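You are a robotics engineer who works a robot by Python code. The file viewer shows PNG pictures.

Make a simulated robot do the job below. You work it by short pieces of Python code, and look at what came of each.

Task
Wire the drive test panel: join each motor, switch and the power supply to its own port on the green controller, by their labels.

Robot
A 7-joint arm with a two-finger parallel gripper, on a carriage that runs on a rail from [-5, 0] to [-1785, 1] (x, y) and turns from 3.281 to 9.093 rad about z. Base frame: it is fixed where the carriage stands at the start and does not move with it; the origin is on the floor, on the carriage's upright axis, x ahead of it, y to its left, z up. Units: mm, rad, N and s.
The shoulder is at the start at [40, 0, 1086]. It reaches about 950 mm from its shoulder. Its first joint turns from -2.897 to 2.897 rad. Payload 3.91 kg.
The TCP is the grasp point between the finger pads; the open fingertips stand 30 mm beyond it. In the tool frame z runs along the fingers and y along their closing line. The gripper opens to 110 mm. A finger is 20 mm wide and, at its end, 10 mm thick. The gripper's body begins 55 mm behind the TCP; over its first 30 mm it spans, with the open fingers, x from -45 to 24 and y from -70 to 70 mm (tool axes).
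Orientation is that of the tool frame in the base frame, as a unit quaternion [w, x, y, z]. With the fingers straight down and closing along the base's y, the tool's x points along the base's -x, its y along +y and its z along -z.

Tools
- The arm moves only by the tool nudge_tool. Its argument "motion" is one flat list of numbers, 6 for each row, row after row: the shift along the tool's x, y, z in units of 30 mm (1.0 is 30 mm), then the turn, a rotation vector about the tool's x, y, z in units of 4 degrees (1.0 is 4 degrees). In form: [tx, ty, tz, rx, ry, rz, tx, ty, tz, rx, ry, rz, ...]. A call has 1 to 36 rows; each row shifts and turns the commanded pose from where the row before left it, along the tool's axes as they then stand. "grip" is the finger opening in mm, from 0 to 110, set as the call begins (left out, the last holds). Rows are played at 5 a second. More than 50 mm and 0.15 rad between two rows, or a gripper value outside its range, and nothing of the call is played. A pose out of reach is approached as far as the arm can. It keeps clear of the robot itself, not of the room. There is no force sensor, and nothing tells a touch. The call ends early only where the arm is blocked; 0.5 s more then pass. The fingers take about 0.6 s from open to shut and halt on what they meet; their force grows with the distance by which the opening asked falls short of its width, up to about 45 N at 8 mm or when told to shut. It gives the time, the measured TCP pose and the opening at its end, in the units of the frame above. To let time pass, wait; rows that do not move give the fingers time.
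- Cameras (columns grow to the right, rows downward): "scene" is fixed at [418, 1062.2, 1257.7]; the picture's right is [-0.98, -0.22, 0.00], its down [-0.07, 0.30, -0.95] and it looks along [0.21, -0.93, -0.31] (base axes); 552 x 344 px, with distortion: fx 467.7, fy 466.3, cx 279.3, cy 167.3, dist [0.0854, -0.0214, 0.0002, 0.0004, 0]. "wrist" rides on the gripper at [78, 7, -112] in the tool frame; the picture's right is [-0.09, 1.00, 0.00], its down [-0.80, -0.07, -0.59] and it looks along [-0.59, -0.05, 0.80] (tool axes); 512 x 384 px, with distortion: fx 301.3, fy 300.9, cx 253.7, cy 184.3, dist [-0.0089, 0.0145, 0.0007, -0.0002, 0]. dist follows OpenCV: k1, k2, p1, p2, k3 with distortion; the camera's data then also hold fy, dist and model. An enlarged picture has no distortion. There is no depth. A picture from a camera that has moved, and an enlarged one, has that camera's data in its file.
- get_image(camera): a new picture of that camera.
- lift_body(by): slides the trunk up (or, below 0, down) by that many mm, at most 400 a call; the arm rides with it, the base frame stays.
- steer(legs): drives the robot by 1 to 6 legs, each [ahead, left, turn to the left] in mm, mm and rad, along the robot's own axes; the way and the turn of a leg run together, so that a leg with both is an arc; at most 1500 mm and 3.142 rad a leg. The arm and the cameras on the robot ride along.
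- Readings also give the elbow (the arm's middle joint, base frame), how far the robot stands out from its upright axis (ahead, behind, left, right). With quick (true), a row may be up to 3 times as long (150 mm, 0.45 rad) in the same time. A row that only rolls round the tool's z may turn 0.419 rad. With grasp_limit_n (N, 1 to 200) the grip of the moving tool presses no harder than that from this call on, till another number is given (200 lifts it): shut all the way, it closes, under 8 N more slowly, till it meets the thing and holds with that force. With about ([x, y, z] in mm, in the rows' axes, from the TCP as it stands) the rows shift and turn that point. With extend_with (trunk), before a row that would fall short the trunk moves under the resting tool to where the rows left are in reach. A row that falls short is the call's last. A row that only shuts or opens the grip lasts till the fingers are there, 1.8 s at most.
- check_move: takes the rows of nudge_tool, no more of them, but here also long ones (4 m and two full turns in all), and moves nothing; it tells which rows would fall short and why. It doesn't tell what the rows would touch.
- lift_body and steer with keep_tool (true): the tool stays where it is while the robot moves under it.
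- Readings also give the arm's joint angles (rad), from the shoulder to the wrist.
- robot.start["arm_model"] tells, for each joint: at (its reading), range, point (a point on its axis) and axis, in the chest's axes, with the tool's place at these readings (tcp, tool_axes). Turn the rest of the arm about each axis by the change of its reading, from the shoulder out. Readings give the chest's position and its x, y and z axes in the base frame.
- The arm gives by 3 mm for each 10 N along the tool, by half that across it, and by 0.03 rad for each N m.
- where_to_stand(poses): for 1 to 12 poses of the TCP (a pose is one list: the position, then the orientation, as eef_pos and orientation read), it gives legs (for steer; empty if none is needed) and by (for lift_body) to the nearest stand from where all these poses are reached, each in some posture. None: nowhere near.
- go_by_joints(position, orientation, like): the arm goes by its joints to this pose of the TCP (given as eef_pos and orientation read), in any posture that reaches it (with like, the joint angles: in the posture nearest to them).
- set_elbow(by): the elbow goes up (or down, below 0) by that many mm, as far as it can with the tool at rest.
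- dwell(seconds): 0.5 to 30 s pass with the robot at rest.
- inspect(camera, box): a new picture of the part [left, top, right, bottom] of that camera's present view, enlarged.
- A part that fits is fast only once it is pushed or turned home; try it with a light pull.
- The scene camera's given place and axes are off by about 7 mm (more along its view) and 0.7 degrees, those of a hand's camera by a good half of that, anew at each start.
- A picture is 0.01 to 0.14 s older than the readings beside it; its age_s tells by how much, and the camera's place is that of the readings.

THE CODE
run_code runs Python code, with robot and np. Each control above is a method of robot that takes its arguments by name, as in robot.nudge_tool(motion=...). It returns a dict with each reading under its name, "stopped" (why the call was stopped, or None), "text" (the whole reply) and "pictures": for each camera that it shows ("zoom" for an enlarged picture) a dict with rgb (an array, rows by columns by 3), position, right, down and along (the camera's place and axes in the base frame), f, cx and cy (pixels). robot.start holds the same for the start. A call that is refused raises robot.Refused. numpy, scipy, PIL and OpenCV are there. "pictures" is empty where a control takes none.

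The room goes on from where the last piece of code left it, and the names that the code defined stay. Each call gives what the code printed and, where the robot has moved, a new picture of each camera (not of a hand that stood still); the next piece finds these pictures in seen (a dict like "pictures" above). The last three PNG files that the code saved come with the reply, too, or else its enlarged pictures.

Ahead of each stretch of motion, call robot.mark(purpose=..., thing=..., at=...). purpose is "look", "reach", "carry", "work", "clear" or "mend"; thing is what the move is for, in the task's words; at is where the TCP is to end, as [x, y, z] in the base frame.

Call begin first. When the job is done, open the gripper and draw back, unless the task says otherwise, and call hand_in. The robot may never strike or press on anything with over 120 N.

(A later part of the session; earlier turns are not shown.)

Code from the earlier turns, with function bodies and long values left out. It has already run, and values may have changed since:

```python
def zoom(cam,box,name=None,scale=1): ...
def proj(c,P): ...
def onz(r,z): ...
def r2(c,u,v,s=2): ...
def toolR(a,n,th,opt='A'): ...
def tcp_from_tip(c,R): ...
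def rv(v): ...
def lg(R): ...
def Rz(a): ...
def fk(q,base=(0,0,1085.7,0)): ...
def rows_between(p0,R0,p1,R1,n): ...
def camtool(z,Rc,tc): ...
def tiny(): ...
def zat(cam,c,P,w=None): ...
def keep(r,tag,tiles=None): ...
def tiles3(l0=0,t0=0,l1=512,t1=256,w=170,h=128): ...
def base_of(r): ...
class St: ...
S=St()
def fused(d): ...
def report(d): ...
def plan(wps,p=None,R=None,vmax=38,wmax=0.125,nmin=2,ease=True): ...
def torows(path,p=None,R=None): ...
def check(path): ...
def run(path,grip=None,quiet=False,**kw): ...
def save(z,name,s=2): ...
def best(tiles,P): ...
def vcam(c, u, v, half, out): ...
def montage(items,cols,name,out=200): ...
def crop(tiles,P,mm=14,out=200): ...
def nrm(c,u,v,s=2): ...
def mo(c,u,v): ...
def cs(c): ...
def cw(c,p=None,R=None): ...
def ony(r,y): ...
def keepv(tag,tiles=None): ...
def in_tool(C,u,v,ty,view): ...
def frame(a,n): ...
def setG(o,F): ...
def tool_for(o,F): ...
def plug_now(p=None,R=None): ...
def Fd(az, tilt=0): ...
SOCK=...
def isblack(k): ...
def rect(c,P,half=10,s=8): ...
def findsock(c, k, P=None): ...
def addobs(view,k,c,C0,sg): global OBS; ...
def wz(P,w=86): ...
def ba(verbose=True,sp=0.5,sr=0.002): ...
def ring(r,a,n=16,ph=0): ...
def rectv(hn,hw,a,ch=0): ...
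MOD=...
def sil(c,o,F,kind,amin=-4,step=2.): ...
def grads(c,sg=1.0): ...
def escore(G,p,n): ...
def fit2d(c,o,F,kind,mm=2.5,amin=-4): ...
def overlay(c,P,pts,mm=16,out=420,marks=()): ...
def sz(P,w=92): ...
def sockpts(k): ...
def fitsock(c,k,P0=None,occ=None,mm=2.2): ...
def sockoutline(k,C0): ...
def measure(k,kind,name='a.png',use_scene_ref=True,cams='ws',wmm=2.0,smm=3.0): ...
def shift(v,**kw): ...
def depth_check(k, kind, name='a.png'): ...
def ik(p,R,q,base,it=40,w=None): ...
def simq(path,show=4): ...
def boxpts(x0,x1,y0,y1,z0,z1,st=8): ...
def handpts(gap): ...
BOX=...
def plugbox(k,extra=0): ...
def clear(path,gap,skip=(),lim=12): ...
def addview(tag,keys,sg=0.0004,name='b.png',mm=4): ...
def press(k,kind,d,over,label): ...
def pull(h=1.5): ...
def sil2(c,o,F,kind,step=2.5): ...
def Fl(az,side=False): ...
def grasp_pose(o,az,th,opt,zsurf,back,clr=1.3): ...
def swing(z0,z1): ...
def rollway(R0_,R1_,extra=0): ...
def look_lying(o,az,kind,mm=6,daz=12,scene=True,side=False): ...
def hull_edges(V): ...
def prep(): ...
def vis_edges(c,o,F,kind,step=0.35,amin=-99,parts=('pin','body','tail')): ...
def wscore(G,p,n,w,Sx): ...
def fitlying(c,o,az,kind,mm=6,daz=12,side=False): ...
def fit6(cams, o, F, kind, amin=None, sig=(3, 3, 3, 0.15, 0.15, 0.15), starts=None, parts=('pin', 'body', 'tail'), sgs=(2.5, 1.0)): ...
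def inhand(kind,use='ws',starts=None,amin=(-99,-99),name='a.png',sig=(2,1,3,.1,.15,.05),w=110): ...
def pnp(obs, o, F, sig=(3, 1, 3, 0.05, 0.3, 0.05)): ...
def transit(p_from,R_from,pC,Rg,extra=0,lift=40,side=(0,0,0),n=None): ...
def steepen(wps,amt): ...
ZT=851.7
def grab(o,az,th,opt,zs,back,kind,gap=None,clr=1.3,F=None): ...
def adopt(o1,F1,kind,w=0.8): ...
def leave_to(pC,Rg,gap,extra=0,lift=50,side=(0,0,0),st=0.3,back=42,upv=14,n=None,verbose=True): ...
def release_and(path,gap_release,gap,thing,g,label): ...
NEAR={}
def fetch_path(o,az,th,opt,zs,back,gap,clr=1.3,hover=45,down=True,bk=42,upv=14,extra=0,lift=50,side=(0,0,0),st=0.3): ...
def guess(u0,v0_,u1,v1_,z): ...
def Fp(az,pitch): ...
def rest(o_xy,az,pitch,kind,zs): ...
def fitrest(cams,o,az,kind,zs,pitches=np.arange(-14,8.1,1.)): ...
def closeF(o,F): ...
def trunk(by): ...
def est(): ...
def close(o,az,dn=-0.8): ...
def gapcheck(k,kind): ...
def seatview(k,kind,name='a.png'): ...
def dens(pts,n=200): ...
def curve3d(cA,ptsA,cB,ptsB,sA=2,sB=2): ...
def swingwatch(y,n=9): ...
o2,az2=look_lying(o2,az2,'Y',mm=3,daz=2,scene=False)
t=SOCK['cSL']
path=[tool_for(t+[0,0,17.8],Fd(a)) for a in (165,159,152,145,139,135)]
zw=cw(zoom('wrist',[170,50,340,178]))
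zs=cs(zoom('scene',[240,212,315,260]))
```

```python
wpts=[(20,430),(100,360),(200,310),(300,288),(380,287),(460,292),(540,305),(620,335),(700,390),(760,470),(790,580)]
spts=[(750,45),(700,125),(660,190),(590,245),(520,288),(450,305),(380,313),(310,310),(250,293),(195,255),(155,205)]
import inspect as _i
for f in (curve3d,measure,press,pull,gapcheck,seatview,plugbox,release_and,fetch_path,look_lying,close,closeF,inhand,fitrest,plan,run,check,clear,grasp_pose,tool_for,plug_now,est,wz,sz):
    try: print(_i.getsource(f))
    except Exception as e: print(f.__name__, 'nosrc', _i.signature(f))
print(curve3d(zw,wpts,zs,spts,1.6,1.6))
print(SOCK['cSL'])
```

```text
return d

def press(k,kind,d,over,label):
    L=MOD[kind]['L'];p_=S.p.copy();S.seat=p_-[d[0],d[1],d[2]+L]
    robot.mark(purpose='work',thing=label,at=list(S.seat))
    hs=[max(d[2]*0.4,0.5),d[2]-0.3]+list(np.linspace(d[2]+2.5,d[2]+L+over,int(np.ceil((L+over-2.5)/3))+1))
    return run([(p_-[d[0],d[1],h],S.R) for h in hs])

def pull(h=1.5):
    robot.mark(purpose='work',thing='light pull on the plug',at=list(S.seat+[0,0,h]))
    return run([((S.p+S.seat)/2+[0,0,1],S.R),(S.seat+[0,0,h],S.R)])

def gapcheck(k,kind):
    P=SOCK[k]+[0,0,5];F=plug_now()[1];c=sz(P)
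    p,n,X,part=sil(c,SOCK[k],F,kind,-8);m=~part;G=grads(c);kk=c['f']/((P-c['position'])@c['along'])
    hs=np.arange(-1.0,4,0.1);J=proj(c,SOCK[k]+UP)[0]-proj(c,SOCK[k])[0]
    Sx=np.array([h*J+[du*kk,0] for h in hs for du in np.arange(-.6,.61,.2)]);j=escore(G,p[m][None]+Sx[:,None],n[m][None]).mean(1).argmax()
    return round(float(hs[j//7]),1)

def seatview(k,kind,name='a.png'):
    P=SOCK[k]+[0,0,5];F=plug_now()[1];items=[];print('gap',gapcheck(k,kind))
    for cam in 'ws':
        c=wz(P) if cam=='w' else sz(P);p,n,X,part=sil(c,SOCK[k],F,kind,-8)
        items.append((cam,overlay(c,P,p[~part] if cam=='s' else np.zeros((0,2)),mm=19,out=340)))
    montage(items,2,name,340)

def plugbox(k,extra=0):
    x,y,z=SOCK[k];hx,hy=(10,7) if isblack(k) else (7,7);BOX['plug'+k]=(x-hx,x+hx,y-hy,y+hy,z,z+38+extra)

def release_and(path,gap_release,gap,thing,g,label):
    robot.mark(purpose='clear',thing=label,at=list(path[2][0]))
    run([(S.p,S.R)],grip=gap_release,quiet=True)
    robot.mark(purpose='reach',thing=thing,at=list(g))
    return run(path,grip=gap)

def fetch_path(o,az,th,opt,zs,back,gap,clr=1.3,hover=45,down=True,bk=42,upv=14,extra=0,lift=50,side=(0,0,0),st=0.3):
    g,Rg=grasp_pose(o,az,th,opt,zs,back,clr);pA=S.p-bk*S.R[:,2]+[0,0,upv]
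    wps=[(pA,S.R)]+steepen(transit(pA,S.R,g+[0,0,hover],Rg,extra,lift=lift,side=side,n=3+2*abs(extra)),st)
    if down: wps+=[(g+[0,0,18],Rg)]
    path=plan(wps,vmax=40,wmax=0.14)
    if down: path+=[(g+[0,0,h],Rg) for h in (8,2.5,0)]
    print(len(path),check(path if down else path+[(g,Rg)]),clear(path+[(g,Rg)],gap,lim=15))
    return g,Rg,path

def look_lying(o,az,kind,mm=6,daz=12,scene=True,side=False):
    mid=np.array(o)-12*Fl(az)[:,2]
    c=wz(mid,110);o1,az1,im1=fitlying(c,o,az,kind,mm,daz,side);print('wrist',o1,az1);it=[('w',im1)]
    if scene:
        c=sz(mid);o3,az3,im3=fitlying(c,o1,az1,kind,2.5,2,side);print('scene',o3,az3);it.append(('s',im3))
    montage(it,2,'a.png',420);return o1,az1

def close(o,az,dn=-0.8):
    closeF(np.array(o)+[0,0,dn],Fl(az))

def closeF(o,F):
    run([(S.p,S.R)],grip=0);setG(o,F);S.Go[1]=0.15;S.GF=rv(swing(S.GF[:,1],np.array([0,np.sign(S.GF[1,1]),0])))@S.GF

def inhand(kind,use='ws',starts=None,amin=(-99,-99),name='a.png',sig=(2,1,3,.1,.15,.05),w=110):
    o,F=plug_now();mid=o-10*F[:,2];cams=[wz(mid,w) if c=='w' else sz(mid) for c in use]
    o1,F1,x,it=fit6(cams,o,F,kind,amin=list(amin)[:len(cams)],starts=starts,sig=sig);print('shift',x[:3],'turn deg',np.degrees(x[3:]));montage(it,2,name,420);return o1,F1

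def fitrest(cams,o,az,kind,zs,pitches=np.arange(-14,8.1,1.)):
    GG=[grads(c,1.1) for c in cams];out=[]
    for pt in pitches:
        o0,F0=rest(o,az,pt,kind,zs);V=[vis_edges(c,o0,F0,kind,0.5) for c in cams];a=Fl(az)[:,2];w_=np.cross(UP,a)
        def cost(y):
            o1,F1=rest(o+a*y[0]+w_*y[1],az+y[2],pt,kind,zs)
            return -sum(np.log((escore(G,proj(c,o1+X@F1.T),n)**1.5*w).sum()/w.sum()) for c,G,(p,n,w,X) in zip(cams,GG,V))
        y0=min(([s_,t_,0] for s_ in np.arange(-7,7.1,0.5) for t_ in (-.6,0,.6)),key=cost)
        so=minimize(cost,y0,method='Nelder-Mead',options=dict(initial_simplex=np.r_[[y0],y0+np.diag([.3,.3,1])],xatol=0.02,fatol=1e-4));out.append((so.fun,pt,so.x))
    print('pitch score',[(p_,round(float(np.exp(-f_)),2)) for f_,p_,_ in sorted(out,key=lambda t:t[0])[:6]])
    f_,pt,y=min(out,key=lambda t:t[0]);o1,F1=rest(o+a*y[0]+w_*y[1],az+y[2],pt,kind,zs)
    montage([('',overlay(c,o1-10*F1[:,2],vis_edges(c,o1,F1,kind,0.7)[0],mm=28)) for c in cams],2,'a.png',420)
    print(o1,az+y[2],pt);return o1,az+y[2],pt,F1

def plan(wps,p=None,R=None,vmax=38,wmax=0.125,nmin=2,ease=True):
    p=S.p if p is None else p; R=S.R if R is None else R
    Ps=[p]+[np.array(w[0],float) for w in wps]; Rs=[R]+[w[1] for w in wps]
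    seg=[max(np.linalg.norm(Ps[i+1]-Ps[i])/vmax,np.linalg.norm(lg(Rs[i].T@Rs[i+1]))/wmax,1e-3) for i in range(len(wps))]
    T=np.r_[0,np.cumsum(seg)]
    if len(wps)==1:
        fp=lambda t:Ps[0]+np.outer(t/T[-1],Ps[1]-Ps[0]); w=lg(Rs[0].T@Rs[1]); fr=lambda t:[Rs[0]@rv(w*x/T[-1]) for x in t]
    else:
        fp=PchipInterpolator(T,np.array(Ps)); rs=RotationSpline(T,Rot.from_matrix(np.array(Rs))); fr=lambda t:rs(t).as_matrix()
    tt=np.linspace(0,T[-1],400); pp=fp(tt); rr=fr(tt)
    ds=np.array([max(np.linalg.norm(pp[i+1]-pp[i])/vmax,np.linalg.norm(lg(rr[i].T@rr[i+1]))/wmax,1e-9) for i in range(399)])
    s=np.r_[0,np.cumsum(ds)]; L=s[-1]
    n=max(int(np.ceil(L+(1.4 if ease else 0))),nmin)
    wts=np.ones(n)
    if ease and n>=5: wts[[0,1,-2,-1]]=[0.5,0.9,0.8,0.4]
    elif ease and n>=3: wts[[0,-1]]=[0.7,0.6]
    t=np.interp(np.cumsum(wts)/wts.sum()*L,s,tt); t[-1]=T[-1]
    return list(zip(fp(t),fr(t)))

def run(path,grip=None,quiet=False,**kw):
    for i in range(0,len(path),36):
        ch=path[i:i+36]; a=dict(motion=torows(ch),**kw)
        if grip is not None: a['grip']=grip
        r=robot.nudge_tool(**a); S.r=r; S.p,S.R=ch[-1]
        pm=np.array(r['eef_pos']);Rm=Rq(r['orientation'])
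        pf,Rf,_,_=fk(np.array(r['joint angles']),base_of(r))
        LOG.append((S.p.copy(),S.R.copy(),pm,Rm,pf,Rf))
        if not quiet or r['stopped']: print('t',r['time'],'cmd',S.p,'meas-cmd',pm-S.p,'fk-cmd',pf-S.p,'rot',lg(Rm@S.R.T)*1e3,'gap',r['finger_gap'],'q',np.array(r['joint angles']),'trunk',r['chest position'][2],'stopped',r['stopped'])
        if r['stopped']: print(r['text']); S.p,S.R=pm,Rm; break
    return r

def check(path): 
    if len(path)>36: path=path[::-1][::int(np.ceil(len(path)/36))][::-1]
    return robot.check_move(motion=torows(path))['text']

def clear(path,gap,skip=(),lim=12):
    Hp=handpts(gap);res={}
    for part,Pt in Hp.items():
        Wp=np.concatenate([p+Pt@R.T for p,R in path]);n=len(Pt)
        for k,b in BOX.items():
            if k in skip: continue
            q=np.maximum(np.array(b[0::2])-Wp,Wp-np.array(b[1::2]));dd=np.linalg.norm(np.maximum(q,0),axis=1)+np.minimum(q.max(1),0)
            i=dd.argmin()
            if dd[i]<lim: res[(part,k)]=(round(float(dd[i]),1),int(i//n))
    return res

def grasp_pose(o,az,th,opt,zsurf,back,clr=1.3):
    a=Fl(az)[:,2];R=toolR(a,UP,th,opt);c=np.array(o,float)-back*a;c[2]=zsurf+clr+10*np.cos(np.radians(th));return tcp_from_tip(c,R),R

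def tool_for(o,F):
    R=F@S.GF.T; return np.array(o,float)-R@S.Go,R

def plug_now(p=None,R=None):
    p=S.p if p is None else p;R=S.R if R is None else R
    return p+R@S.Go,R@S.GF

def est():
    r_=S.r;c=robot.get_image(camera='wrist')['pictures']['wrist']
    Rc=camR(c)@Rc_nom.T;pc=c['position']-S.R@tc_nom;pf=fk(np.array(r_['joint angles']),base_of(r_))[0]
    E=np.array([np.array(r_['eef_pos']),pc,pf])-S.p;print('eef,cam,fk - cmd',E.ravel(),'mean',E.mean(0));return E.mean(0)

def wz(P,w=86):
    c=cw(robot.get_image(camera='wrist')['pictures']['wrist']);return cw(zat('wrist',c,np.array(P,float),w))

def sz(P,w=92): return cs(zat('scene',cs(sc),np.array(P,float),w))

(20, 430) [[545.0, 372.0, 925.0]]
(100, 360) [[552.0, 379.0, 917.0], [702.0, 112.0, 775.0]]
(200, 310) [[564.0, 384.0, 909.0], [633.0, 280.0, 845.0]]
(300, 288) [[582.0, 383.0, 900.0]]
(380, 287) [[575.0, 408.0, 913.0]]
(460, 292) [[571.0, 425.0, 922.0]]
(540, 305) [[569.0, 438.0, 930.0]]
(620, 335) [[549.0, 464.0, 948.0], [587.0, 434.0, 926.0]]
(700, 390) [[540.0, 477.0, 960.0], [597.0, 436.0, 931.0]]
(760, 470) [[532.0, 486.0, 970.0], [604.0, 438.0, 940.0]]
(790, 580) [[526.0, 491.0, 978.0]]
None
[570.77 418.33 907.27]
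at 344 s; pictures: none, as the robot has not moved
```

```python
t=SOCK['cSL']
zw2=wz(t+[0,0,10],170);zs2=sz(t+[0,0,15],92)
save(zw2,'a.png',1.6);save(zs2,'b.png',1.6)
for c in (zw2,zs2):
    print(c['position'],proj(c,t)*1.6,proj(c,t+[10,0,0])*1.6,proj(c,t+[0,10,0])*1.6,proj(c,t+[0,0,10])*1.6)
```

```text
[469.7  527.19 995.9 ] [[406.96 227.72]] [[470.08 254.24]] [[466.78 187.91]] [[411.58 307.02]]
[ 418.87 1061.75 1258.6 ] [[446.04 358.69]] [[386.88 352.17]] [[431.9 387.3]] [[445.96 303.87]]
at 344 s; pictures: a.png, b.png
```

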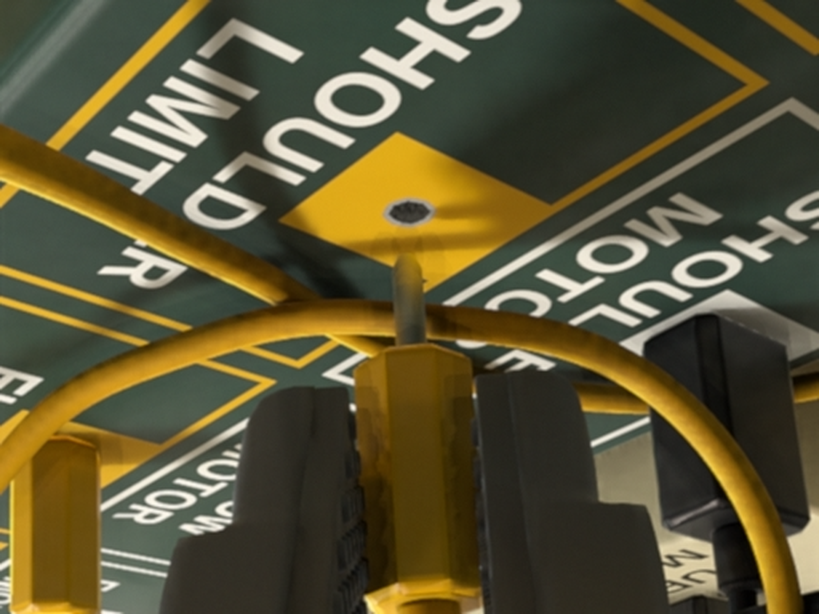

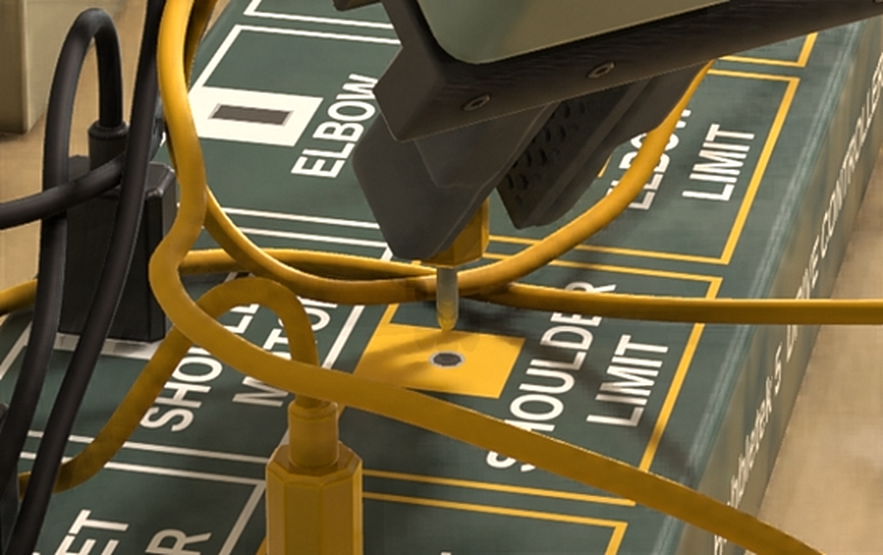

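```python
for z in (910,913,916,920):
    print(z,[onz(r2(zw2,u,v,1.6),z).round().tolist() for u,v in [(300,320),(408,316),(500,331),(600,372)]],[onz(r2(zs2,u,v,1.6),z).round().tolist() for u,v in [(300,282),(380,292),(447,285),(510,270)]])
d=measure('cSL','Y',wmm=2.5,smm=4)
```

```text
910 [[571.0, 398.0, 910.0], [581.0, 406.0, 910.0], [594.0, 410.0, 910.0], [614.0, 409.0, 910.0]] [[600.0, 402.0, 910.0], [586.0, 403.0, 910.0], [575.0, 398.0, 910.0], [566.0, 390.0, 910.0]]
913 [[567.0, 402.0, 913.0], [577.0, 411.0, 913.0], [589.0, 414.0, 913.0], [609.0, 414.0, 913.0]] [[598.0, 408.0, 913.0], [584.0, 409.0, 913.0], [574.0, 404.0, 913.0], [565.0, 396.0, 913.0]]
916 [[564.0, 407.0, 916.0], [573.0, 415.0, 916.0], [585.0, 418.0, 916.0], [604.0, 418.0, 916.0]] [[597.0, 414.0, 916.0], [583.0, 414.0, 916.0], [573.0, 409.0, 916.0], [564.0, 402.0, 916.0]]
920 [[559.0, 413.0, 920.0], [568.0, 420.0, 920.0], [579.0, 424.0, 920.0], [597.0, 423.0, 920.0]] [[595.0, 421.0, 920.0], [581.0, 422.0, 920.0], [571.0, 417.0, 920.0], [562.0, 409.0, 920.0]]
w plug shift mm [-0.28 -0.3 ] socket shift mm [ 0.23 -1.79]
s plug shift mm [-0.01 -0.85] socket shift mm [0.01 0.02]
tip - socket [ 0.35 -1.2   5.14] correction [ 0.35 -1.2   0.64] resid [ 0.02 -0.3  -0.04 -0.29]
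at 344 s; pictures: a.png
```

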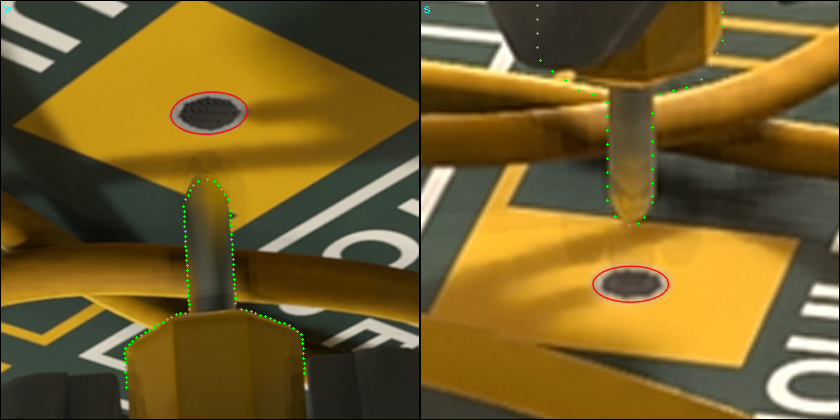

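```python
print(MOD['Y']['L'],S.p)
L=MOD['Y']['L'];p_=S.p.copy();dd=np.array([0.3,-1.0,5.1]);S.seat=p_-[dd[0],dd[1],dd[2]+L]
robot.mark(purpose='work',thing='SHOULDER LIMIT plug into its controller port',at=list(S.seat))
run([(p_-[dd[0],dd[1],h],S.R) for h in (2,4.8,7.5,10)])
zw2=wz(t+[0,0,8],120);zs2=sz(t+[0,0,10],92)
save(zw2,'a.png',1.6);save(zs2,'b.png',1.6)
```

```text
13.3 [555.15 433.74 960.33]
t 344.7 cmd [554.85 434.74 950.33] meas-cmd [-0.25 -0.94  2.07] fk-cmd [ 0.17 -0.69 -0.06] rot [-4.52 -6.6  -8.72] gap 11.9 q [-0.93  1.59 -1.61  1.14  0.97  1.28  1.17] trunk 1104.1 stopped None
at 345 s; pictures: scene, wrist, a.png, b.png
```

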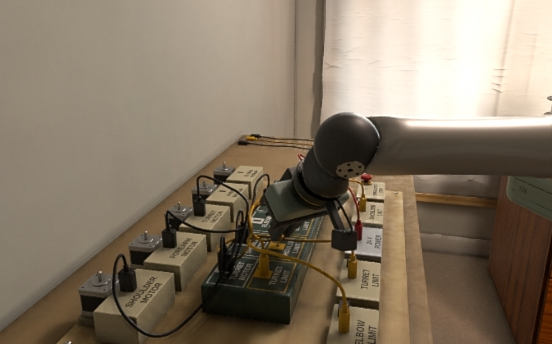

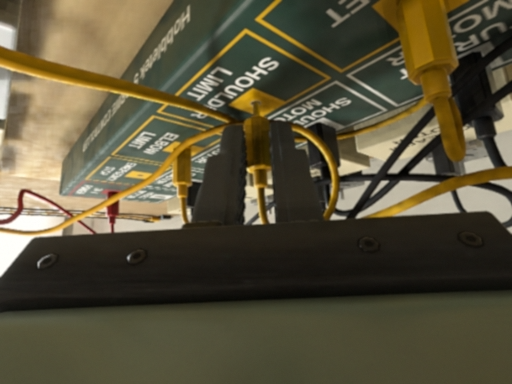

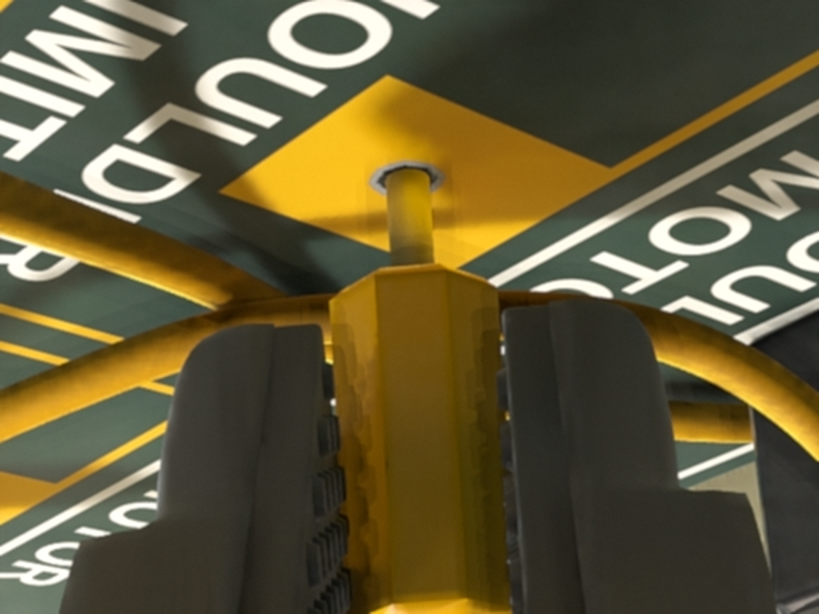

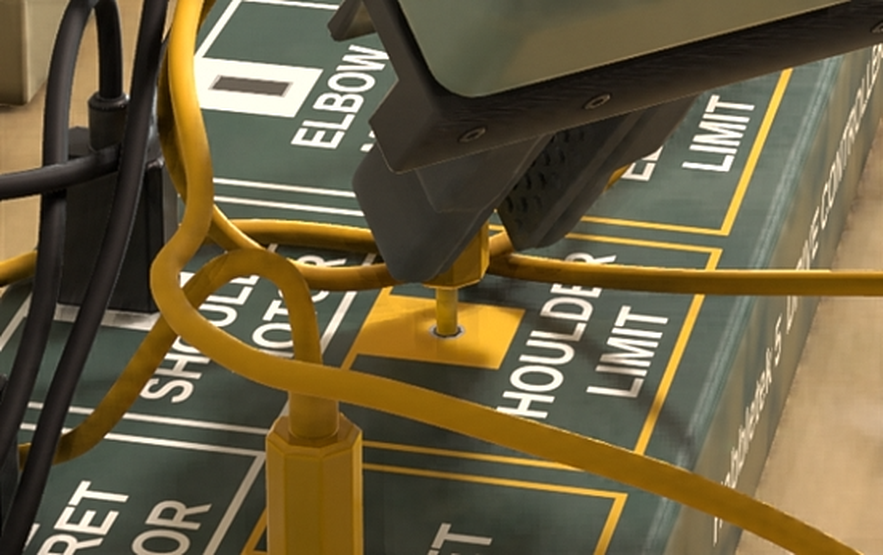

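```python
for z in (909.5,912,915):
    print(z,[onz(r2(zw2,u,v,1.6),z).round().tolist() for u,v in [(300,312),(540,310)]],[onz(r2(zs2,u,v,1.6),z).round().tolist() for u,v in [(320,275),(380,277),(495,252)]])
run([(p_-[dd[0],dd[1],h],S.R) for h in np.linspace(13,dd[2]+L+6.5,5)])
seatview('cSL','Y')
```

```text
909.5 [[571.0, 404.0, 910.0], [588.0, 416.0, 910.0]] [[595.0, 408.0, 910.0], [585.0, 407.0, 910.0], [568.0, 393.0, 910.0]]
912 [[568.0, 408.0, 912.0], [584.0, 419.0, 912.0]] [[594.0, 413.0, 912.0], [584.0, 411.0, 912.0], [567.0, 398.0, 912.0]]
915 [[564.0, 412.0, 915.0], [580.0, 424.0, 915.0]] [[592.0, 419.0, 915.0], [582.0, 417.0, 915.0], [566.0, 404.0, 915.0]]
t 346.0 cmd [554.85 434.74 935.43] meas-cmd [-0.25  0.56  6.57] fk-cmd [-0.12 -0.71  4.41] rot [ -6.93 -13.74  -3.56] gap 11.9 q [-0.93  1.6  -1.6   1.14  0.97  1.26  1.18] trunk 1104.2 stopped None
gap 0.3
at 346 s; pictures: scene, wrist, a.png
```

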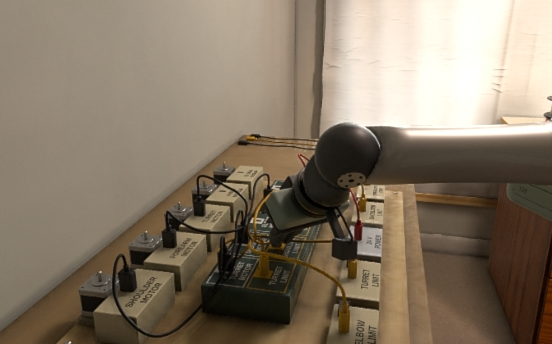

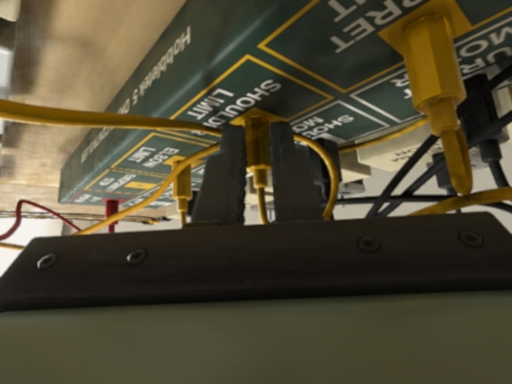

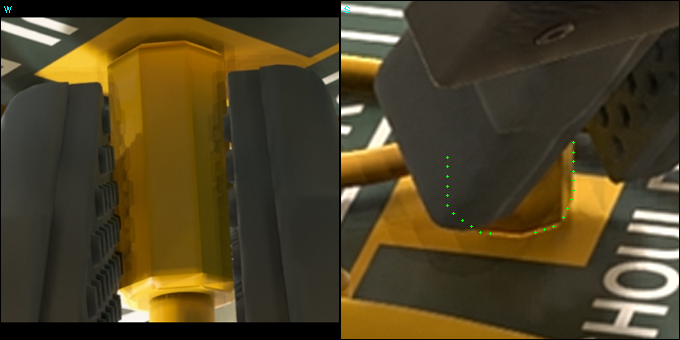

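```python
pull(1.7);print('gap',gapcheck('cSL','Y'));plugbox('cSL',10)
print(NEAR)
o2=np.array(NEAR['B4'],float)+[1,0,0];print(o2)
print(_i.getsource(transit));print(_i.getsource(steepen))
save(sz(np.array([520,-350,870.]),120),'b.png',1.6)
save(sz(np.array([600,330,940.]),200),'a.png',1.6)
```

```text
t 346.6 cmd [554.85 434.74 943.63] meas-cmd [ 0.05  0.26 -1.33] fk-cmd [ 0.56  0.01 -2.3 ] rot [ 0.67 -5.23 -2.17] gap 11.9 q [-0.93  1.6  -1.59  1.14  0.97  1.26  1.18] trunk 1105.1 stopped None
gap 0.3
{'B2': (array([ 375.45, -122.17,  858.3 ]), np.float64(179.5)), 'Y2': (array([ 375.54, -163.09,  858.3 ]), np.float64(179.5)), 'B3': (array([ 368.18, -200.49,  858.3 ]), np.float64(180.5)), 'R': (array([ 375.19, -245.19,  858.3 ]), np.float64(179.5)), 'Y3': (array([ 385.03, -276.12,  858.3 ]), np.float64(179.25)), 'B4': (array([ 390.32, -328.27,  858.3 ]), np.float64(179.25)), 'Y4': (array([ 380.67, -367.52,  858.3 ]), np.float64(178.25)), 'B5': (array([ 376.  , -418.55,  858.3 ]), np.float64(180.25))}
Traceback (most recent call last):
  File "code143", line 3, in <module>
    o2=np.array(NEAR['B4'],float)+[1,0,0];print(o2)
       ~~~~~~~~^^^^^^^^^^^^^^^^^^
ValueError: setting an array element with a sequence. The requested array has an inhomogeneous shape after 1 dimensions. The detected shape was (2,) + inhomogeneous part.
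at 347 s; pictures: scene, wrist, 817_zoom.png
```

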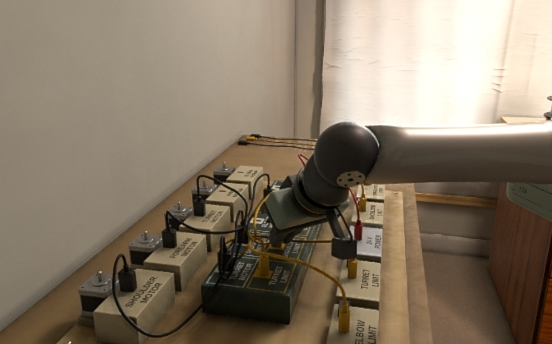

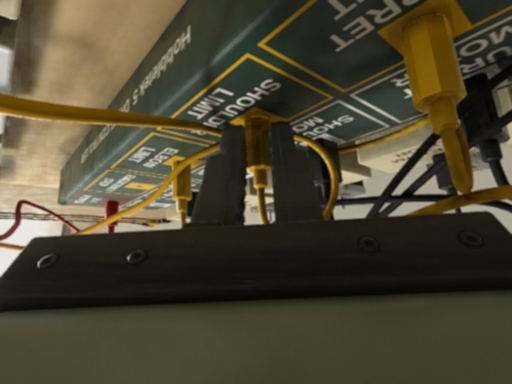

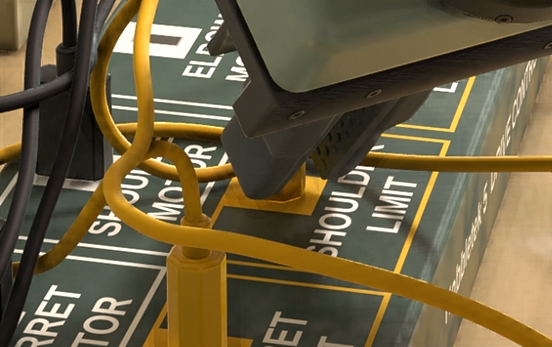

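```python
o2=NEAR['B4'][0]+[1,0,0];az2=float(NEAR['B4'][1]);print(o2)
save(sz(np.array([520,-350,870.]),120),'b.png',1.6)
save(sz(np.array([600,400,940.]),200),'a.png',1.6)
print(S.p,S.R)
g,Rg,path=fetch_path(o2,az2,40,'A',ZT,13,32,clr=1.2,hover=45,down=False,bk=30,upv=45,lift=70)
for p,R in path: print(p.round(),R[:,2].round(2))
```

```text
[ 391.32 -328.27  858.3 ]
[554.85 434.74 943.63] [[-0.54  0.71  0.45]
 [ 0.54  0.71 -0.45]
 [-0.64 -0.   -0.77]]
24 every row is in reach {('finger', 'table'): (1.7, 24), ('finger', 'plugcSL'): (4.5, 0)}
[552. 441. 962.] [ 0.46 -0.45 -0.77]
[546. 447. 996.] [ 0.46 -0.46 -0.76]
[ 533.  432. 1023.] [ 0.42 -0.44 -0.79]
[ 527.  394. 1031.] [ 0.36 -0.41 -0.84]
[ 522.  356. 1035.] [ 0.3  -0.38 -0.87]
[ 518.  317. 1039.] [ 0.24 -0.36 -0.9 ]
[ 514.  279. 1041.] [ 0.18 -0.33 -0.93]
[ 510.  240. 1042.] [ 0.11 -0.31 -0.94]
[ 505.  201. 1043.] [ 0.04 -0.28 -0.96]
[ 499.  163. 1043.] [-0.03 -0.26 -0.96]
[ 494.  124. 1041.] [-0.09 -0.24 -0.97]
[ 488.   86. 1037.] [-0.14 -0.23 -0.96]
[ 482.   48. 1033.] [-0.18 -0.21 -0.96]
[ 477.    9. 1027.] [-0.22 -0.19 -0.96]
[ 471.  -29. 1021.] [-0.26 -0.18 -0.95]
[ 466.  -67. 1015.] [-0.31 -0.15 -0.94]
[ 460. -105. 1007.] [-0.37 -0.13 -0.92]
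[ 455. -142.  998.] [-0.44 -0.1  -0.89]
[ 449. -179.  987.] [-0.5  -0.08 -0.86]
[ 444. -215.  974.] [-0.57 -0.05 -0.82]
[ 439. -251.  959.] [-0.64 -0.03 -0.77]
[ 433. -287.  944.] [-0.7  -0.01 -0.71]
[ 429. -315.  931.] [-0.75  0.01 -0.67]
[ 427. -329.  925.] [-0.77  0.01 -0.64]
at 347 s; pictures: scene, wrist, b.png, a.png
```

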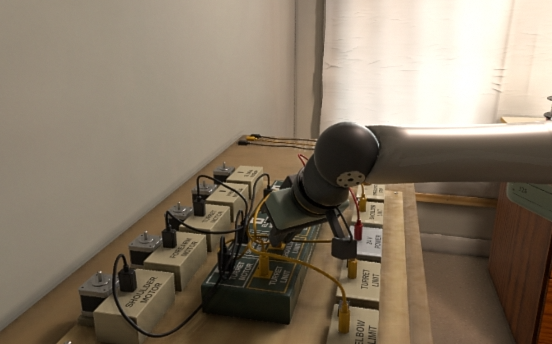

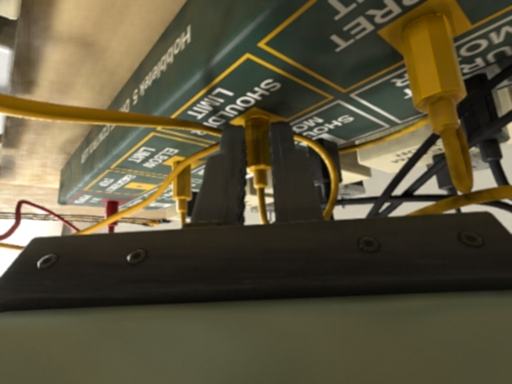

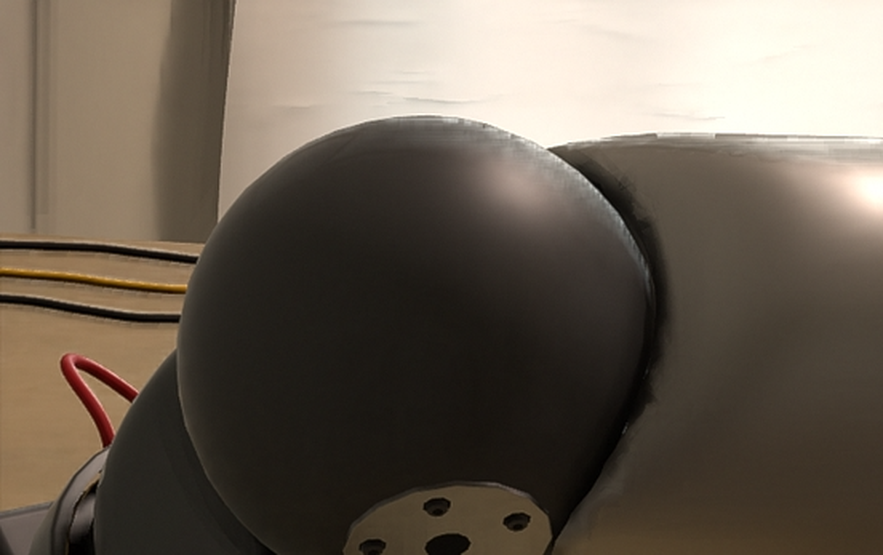

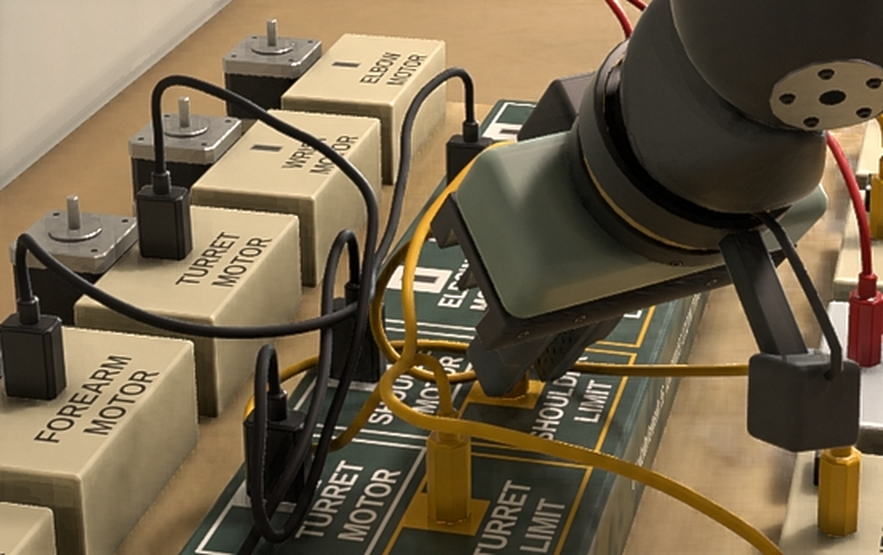

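```python
release_and(path,22,32,'black cable for WRIST MOTOR',g,'SHOULDER LIMIT plug')
o,az=look_lying(o2,az2,'B',scene=False)
save(sz(np.array([600,330,930.]),220),'b.png',1.6)
```

```text
t 352.6 cmd [ 427.3  -328.74  924.84] meas-cmd [-1.4  -1.46 -0.14] fk-cmd [-1.46 -0.47 -0.3 ] rot [-1.33 -1.7  -3.94] gap 31.7 q [ 0.56  1.35 -1.08  1.21  0.41  1.65 -1.  ] trunk 1106.8 stopped None
wrist [ 393.01 -328.38  858.3 ] 180.25
at 353 s; pictures: scene, wrist, a.png, b.png
```

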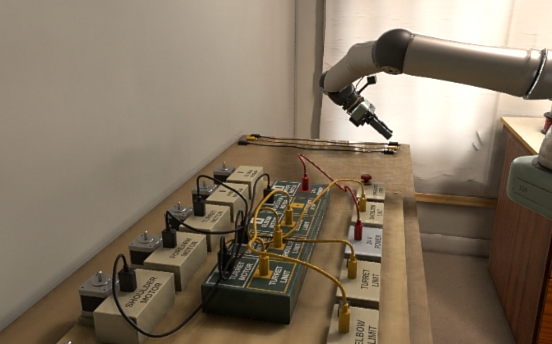

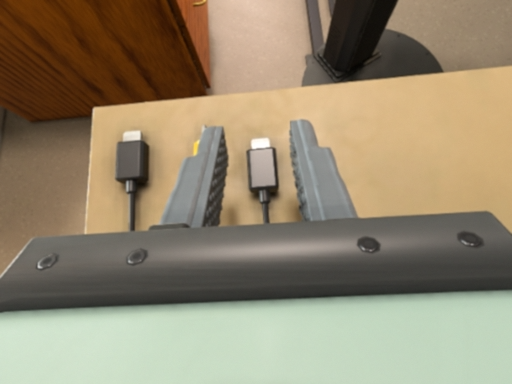

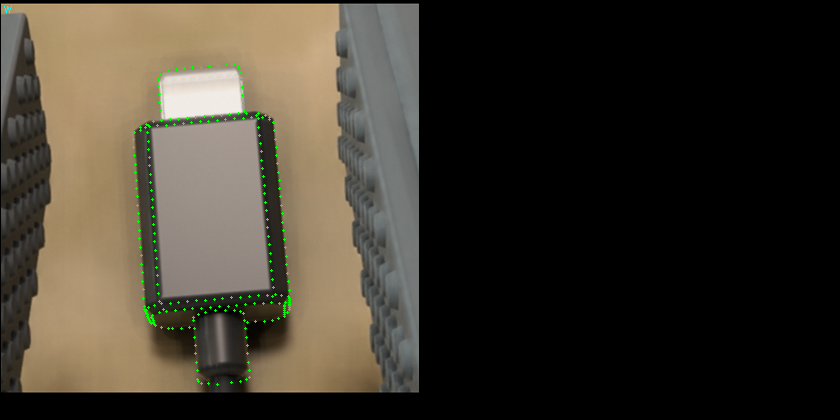

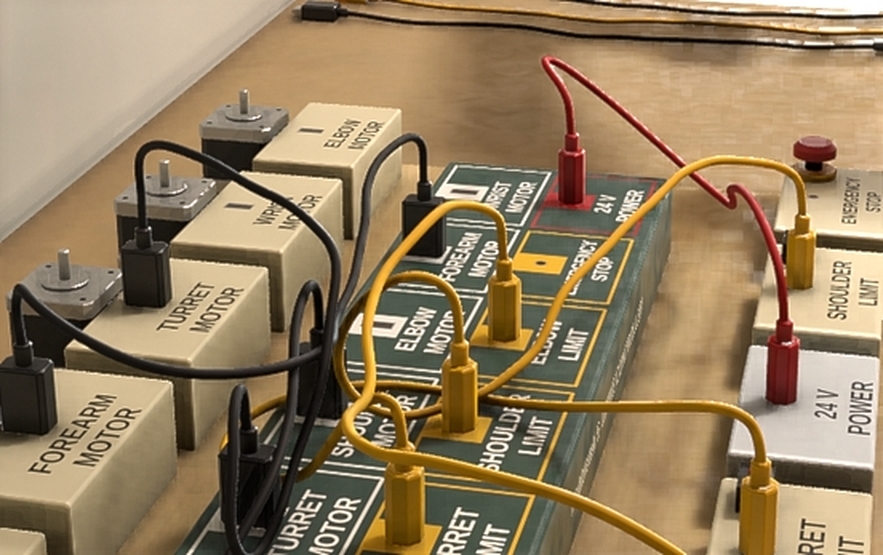

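```python
g,Rg=grasp_pose(o,az,40,'A',ZT,12,1.2)
robot.mark(purpose='reach',thing='black cable for WRIST MOTOR',at=list(g))
run(plan([(g+[0,0,18],Rg)],vmax=20,ease=False)+[(g+[0,0,h],Rg) for h in (8,2.5,0)])
close(o,az,-0.4);print(S.r['finger_gap'],S.Go)
t=SOCK['cW'];L=MOD['B']['L'];print(t,L)
x,y=o[:2]
W=[((x,y,900),Fd(180,88)),((410,y+12,1020),Fd(180,55)),((455,y+75,1085),Fd(185,24)),((555,-70,1065),Fd(230,5)),((620,125,1010),Fd(266)),(t+[0,0,L+35],Fd(270))]
path=plan([tool_for(*w) for w in W],vmax=40,wmax=0.14)+[tool_for(t+[0,0,L+h],Fd(270)) for h in (18,9,4.5)]
print(len(path),check(path),clear(path,18.6,lim=15))
o1,F1=inhand('B','w')
```

```text
t 354.0 cmd [ 427.99 -328.23  879.84] meas-cmd [-1.39 -0.37 -0.34] fk-cmd [-0.6   0.74 -0.75] rot [ 0.   -1.71 -4.36] gap 31.7 q [ 0.56  1.42 -1.05  1.19  0.45  1.61 -0.98] trunk 1106.5 stopped None
t 354.6 cmd [ 427.99 -328.23  879.84] meas-cmd [-1.29 -0.07  0.76] fk-cmd [-1.12  0.54  0.23] rot [ 0.   -1.71 -4.36] gap 19.0 q [ 0.56  1.42 -1.05  1.19  0.45  1.61 -0.98] trunk 1106.5 stopped None
19.0 [ 5.68  0.15 40.9 ]
[627.5  166.61 907.23] 9.5
28 every row is in reach {}
shift [-1.28 -0.12  0.64] turn deg [-0.11 -2.75 -1.38]
at 355 s; pictures: scene, wrist, a.png
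```

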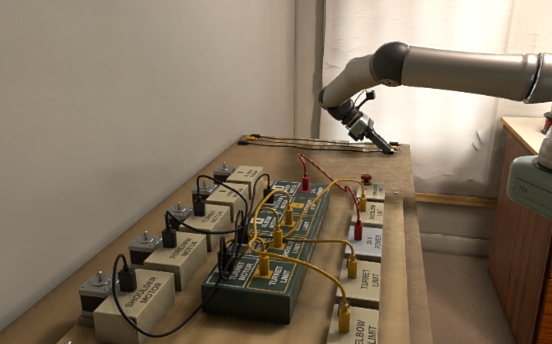

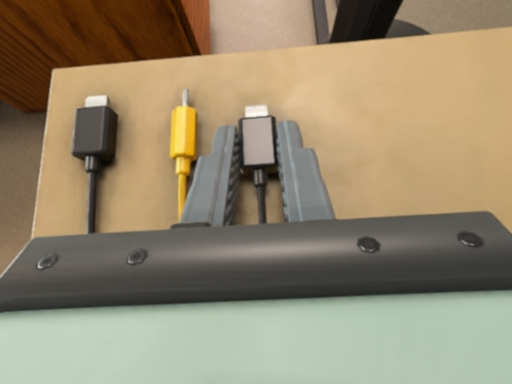

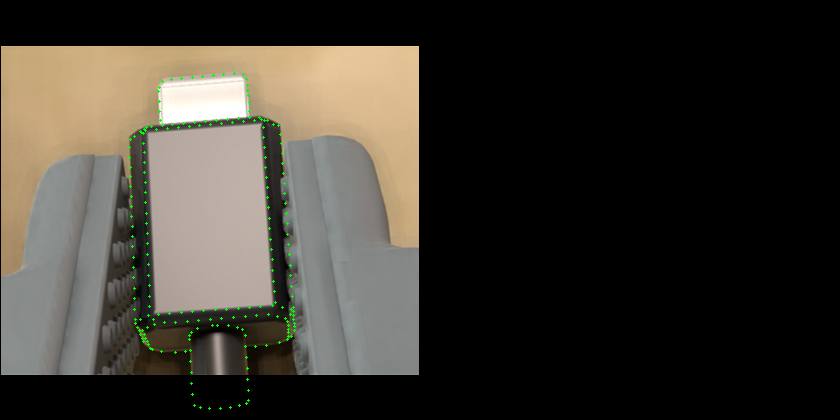

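```python
robot.mark(purpose='carry',thing='black plug to the WRIST MOTOR port of the controller',at=list(path[-1][0]))
run(path)
d=measure('cW','B',wmm=2.5,smm=4)
save(sz(t+[0,0,20],110),'b.png',1.6)
```

```text
t 360.5 cmd [627.65 144.67 956.21] meas-cmd [-1.05  0.83 -0.01] fk-cmd [-1.2   0.75 -0.22] rot [-2.76  0.97 -2.66] gap 19.0 q [ 0.18  0.89 -0.51  1.51  1.2   1.25 -2.28] trunk 1106.6 stopped None
w plug shift mm [-0.05  0.14] socket shift mm [-1.73 -1.32]
s plug shift mm [0.81 0.18] socket shift mm [0.06 0.  ]
tip - socket [-1.38  2.06  5.16] correction [-1.38  2.06  0.66] resid [-0.14  0.02  0.13  0.02]
at 361 s; pictures: scene, wrist, a.png, b.png
```

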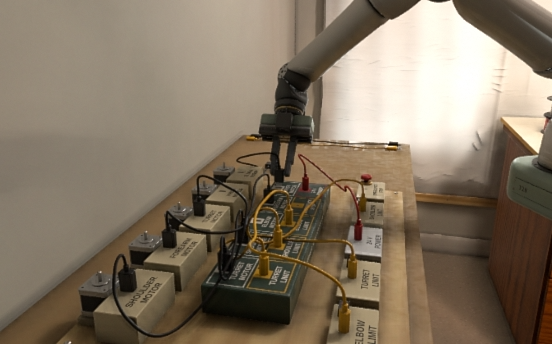

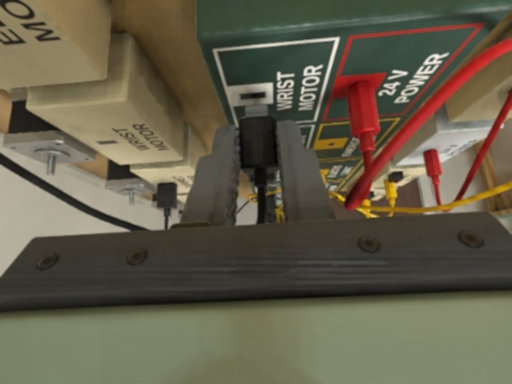

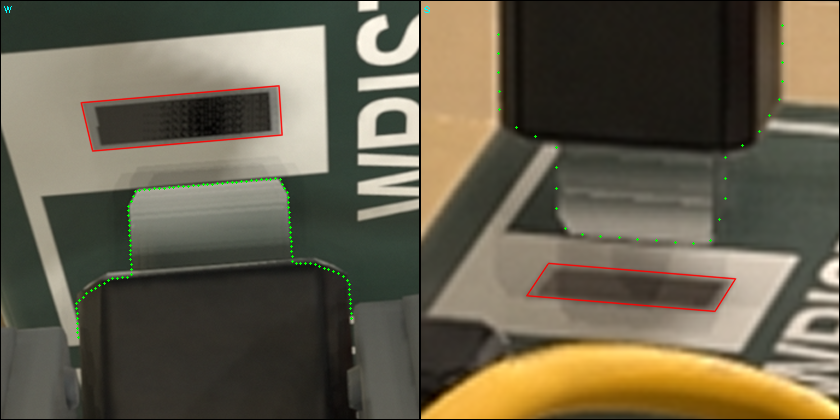

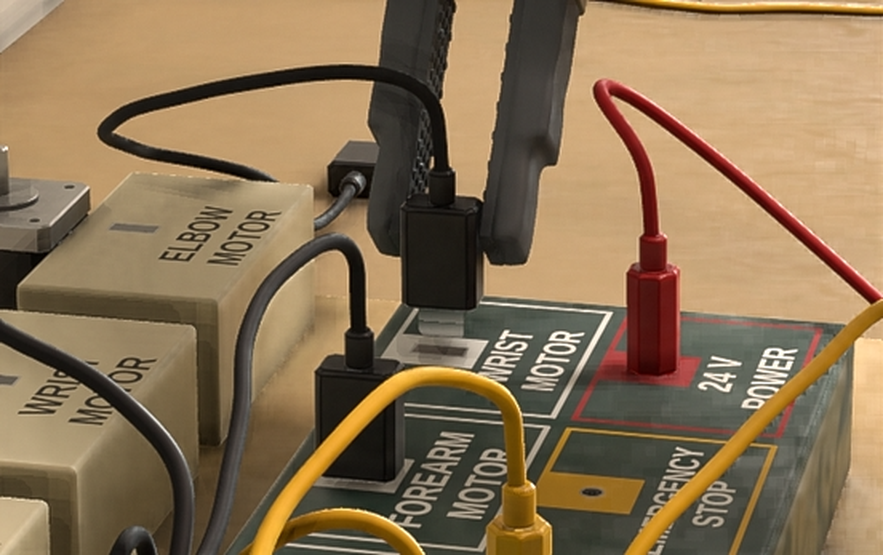

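```python
o1,F1=inhand('B','ws',name='b.png',amin=(-99,-99))
press('cW','B',d,6.6,'black plug into the WRIST MOTOR port of the controller')
seatview('cW','B')
```

```text
shift [-0.38  0.31  0.15] turn deg [ 1.02  0.17 -0.96]
t 362.3 cmd [629.03 142.61 934.95] meas-cmd [-2.53 -0.51  6.95] fk-cmd [-1.   -1.19  6.27] rot [11.13 -1.33 -0.48] gap 19.0 q [ 0.2   0.93 -0.49  1.5   1.22  1.24 -2.31] trunk 1107.3 stopped None
gap 0.2
at 362 s; pictures: scene, wrist, b.png, a.png
```

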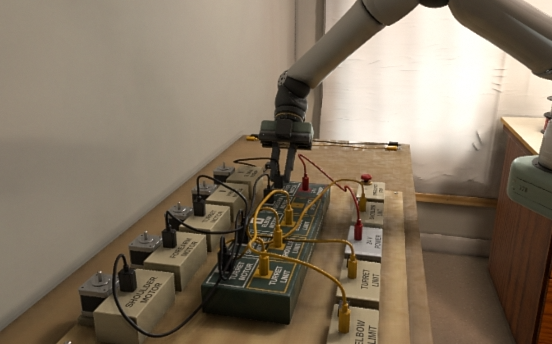

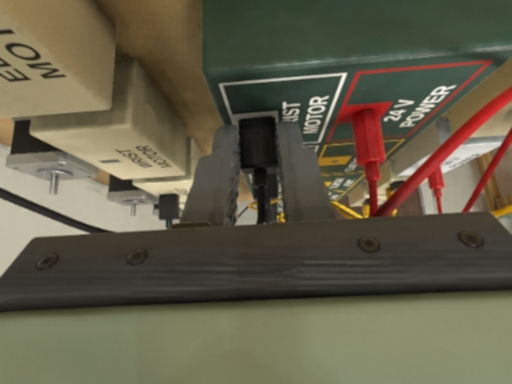

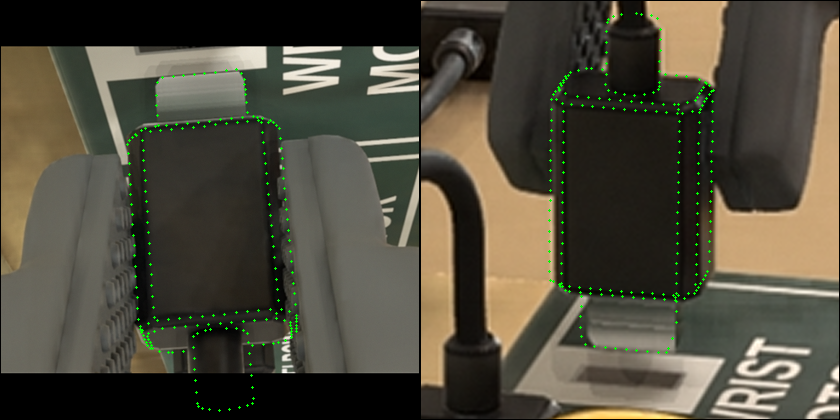

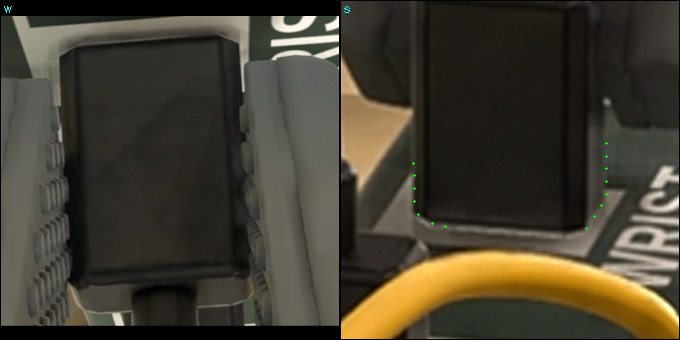

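```python
pull(1.7);print('gap',gapcheck('cW','B'));plugbox('cW',10)
zs=sz(np.array([700,-80,870.]),92);save(zs,'a.png',1.6)
zs3=sz(np.array([720,60,900.]),150);save(zs3,'b.png',1.6)
```

```text
t 363.0 cmd [629.03 142.61 943.25] meas-cmd [-0.83  0.39 -1.15] fk-cmd [-1.12  0.3  -2.19] rot [-6.75  2.3  -2.18] gap 19.0 q [ 0.19  0.92 -0.49  1.5   1.21  1.23 -2.29] trunk 1106.0 stopped None
gap 0.1
at 363 s; pictures: scene, wrist, a.png, b.png
```

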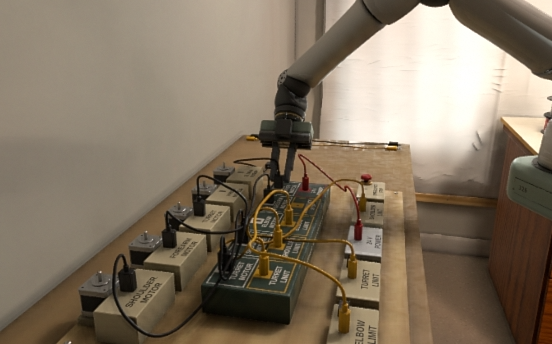

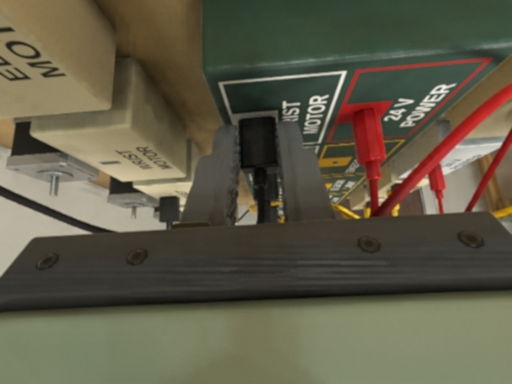

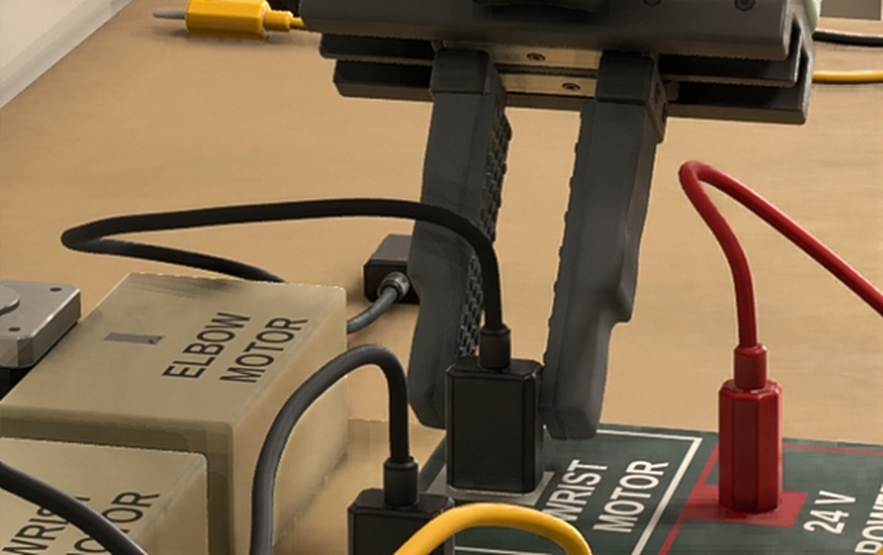

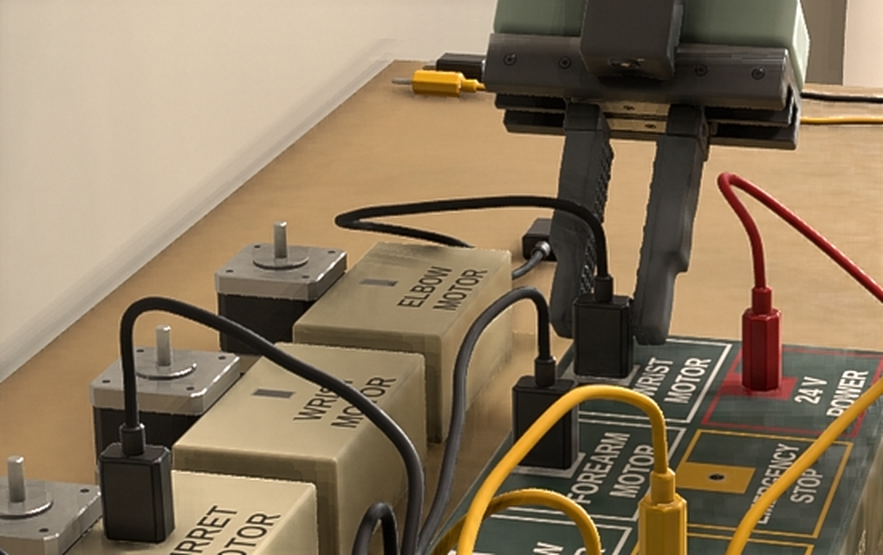

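```python
for uv,z in [((397,287),858.3),((386,297),858.3),((365,265),864.8),((388,235),864.8),((365,297),851.7),((350,326),855)]:
    print(uv,onz(r2(zs,*uv,1.6),z))
print(MOD['B'].keys(),MOD['B']['body'].min(0),MOD['B']['body'].max(0))
P=onz(r2(zs,397,287,1.6),858.3);z2=sz(P+[0,-15,0],50);save(z2,'b.png',1.6)
print({k:v for k,v in BOX.items() if k[0]=='m' or 'ot' in k})
```

```text
(397, 287) [ 719.11 -103.5   858.3 ]
(386, 297) [719.93 -94.12 858.3 ]
(365, 265) [ 727.98 -101.71  864.8 ]
(388, 235) [ 728.58 -130.28  864.8 ]
(365, 297) [ 730.77 -111.82  851.7 ]
(350, 326) [725.85 -76.69 855.  ]
dict_keys(['L', 'pin', 'body', 'tail', 'E']) [ -6.7 -10.  -27.5] [ 6.7 10.   0. ]
{'mS': (694, 751, np.float64(525.7565202275578), np.float64(627.7565202275578), 863, 907.4), 'motmS': (754.5, 797, np.float64(556.3934579223959), np.float64(599.3934579223959), 863, 912.8), 'mF': (694, 751, np.float64(404.3727456960352), np.float64(506.3727456960352), 863, 907.4), 'motmF': (754.5, 797, np.float64(434.6456797772192), np.float64(477.6456797772192), 863, 912.8), 'mT': (694, 751, np.float64(282.99304798704634), np.float64(384.99304798704634), 863, 907.4), 'motmT': (754.5, 797, np.float64(312.88344758699367), np.float64(355.88344758699367), 863, 912.8), 'mW': (694, 751, np.float64(161.6136378676853), np.float64(263.61363786768527), 863, 907.4), 'motmW': (754.5, 797, np.float64(191.10564101605067), np.float64(234.10564101605067), 863, 912.8), 'mE': (694, 751, np.float64(40.23509814863506), np.float64(142.23509814863507), 863, 907.4), 'motmE': (754.5, 797, np.float64(69.33079735749817), np.float64(112.33079735749817), 863, 912.8), 'mush': (437, 465, np.float64(38.81942664865247), np.float64(68.81942664865247), 891, 918)}
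at 363 s; pictures: b.png
```

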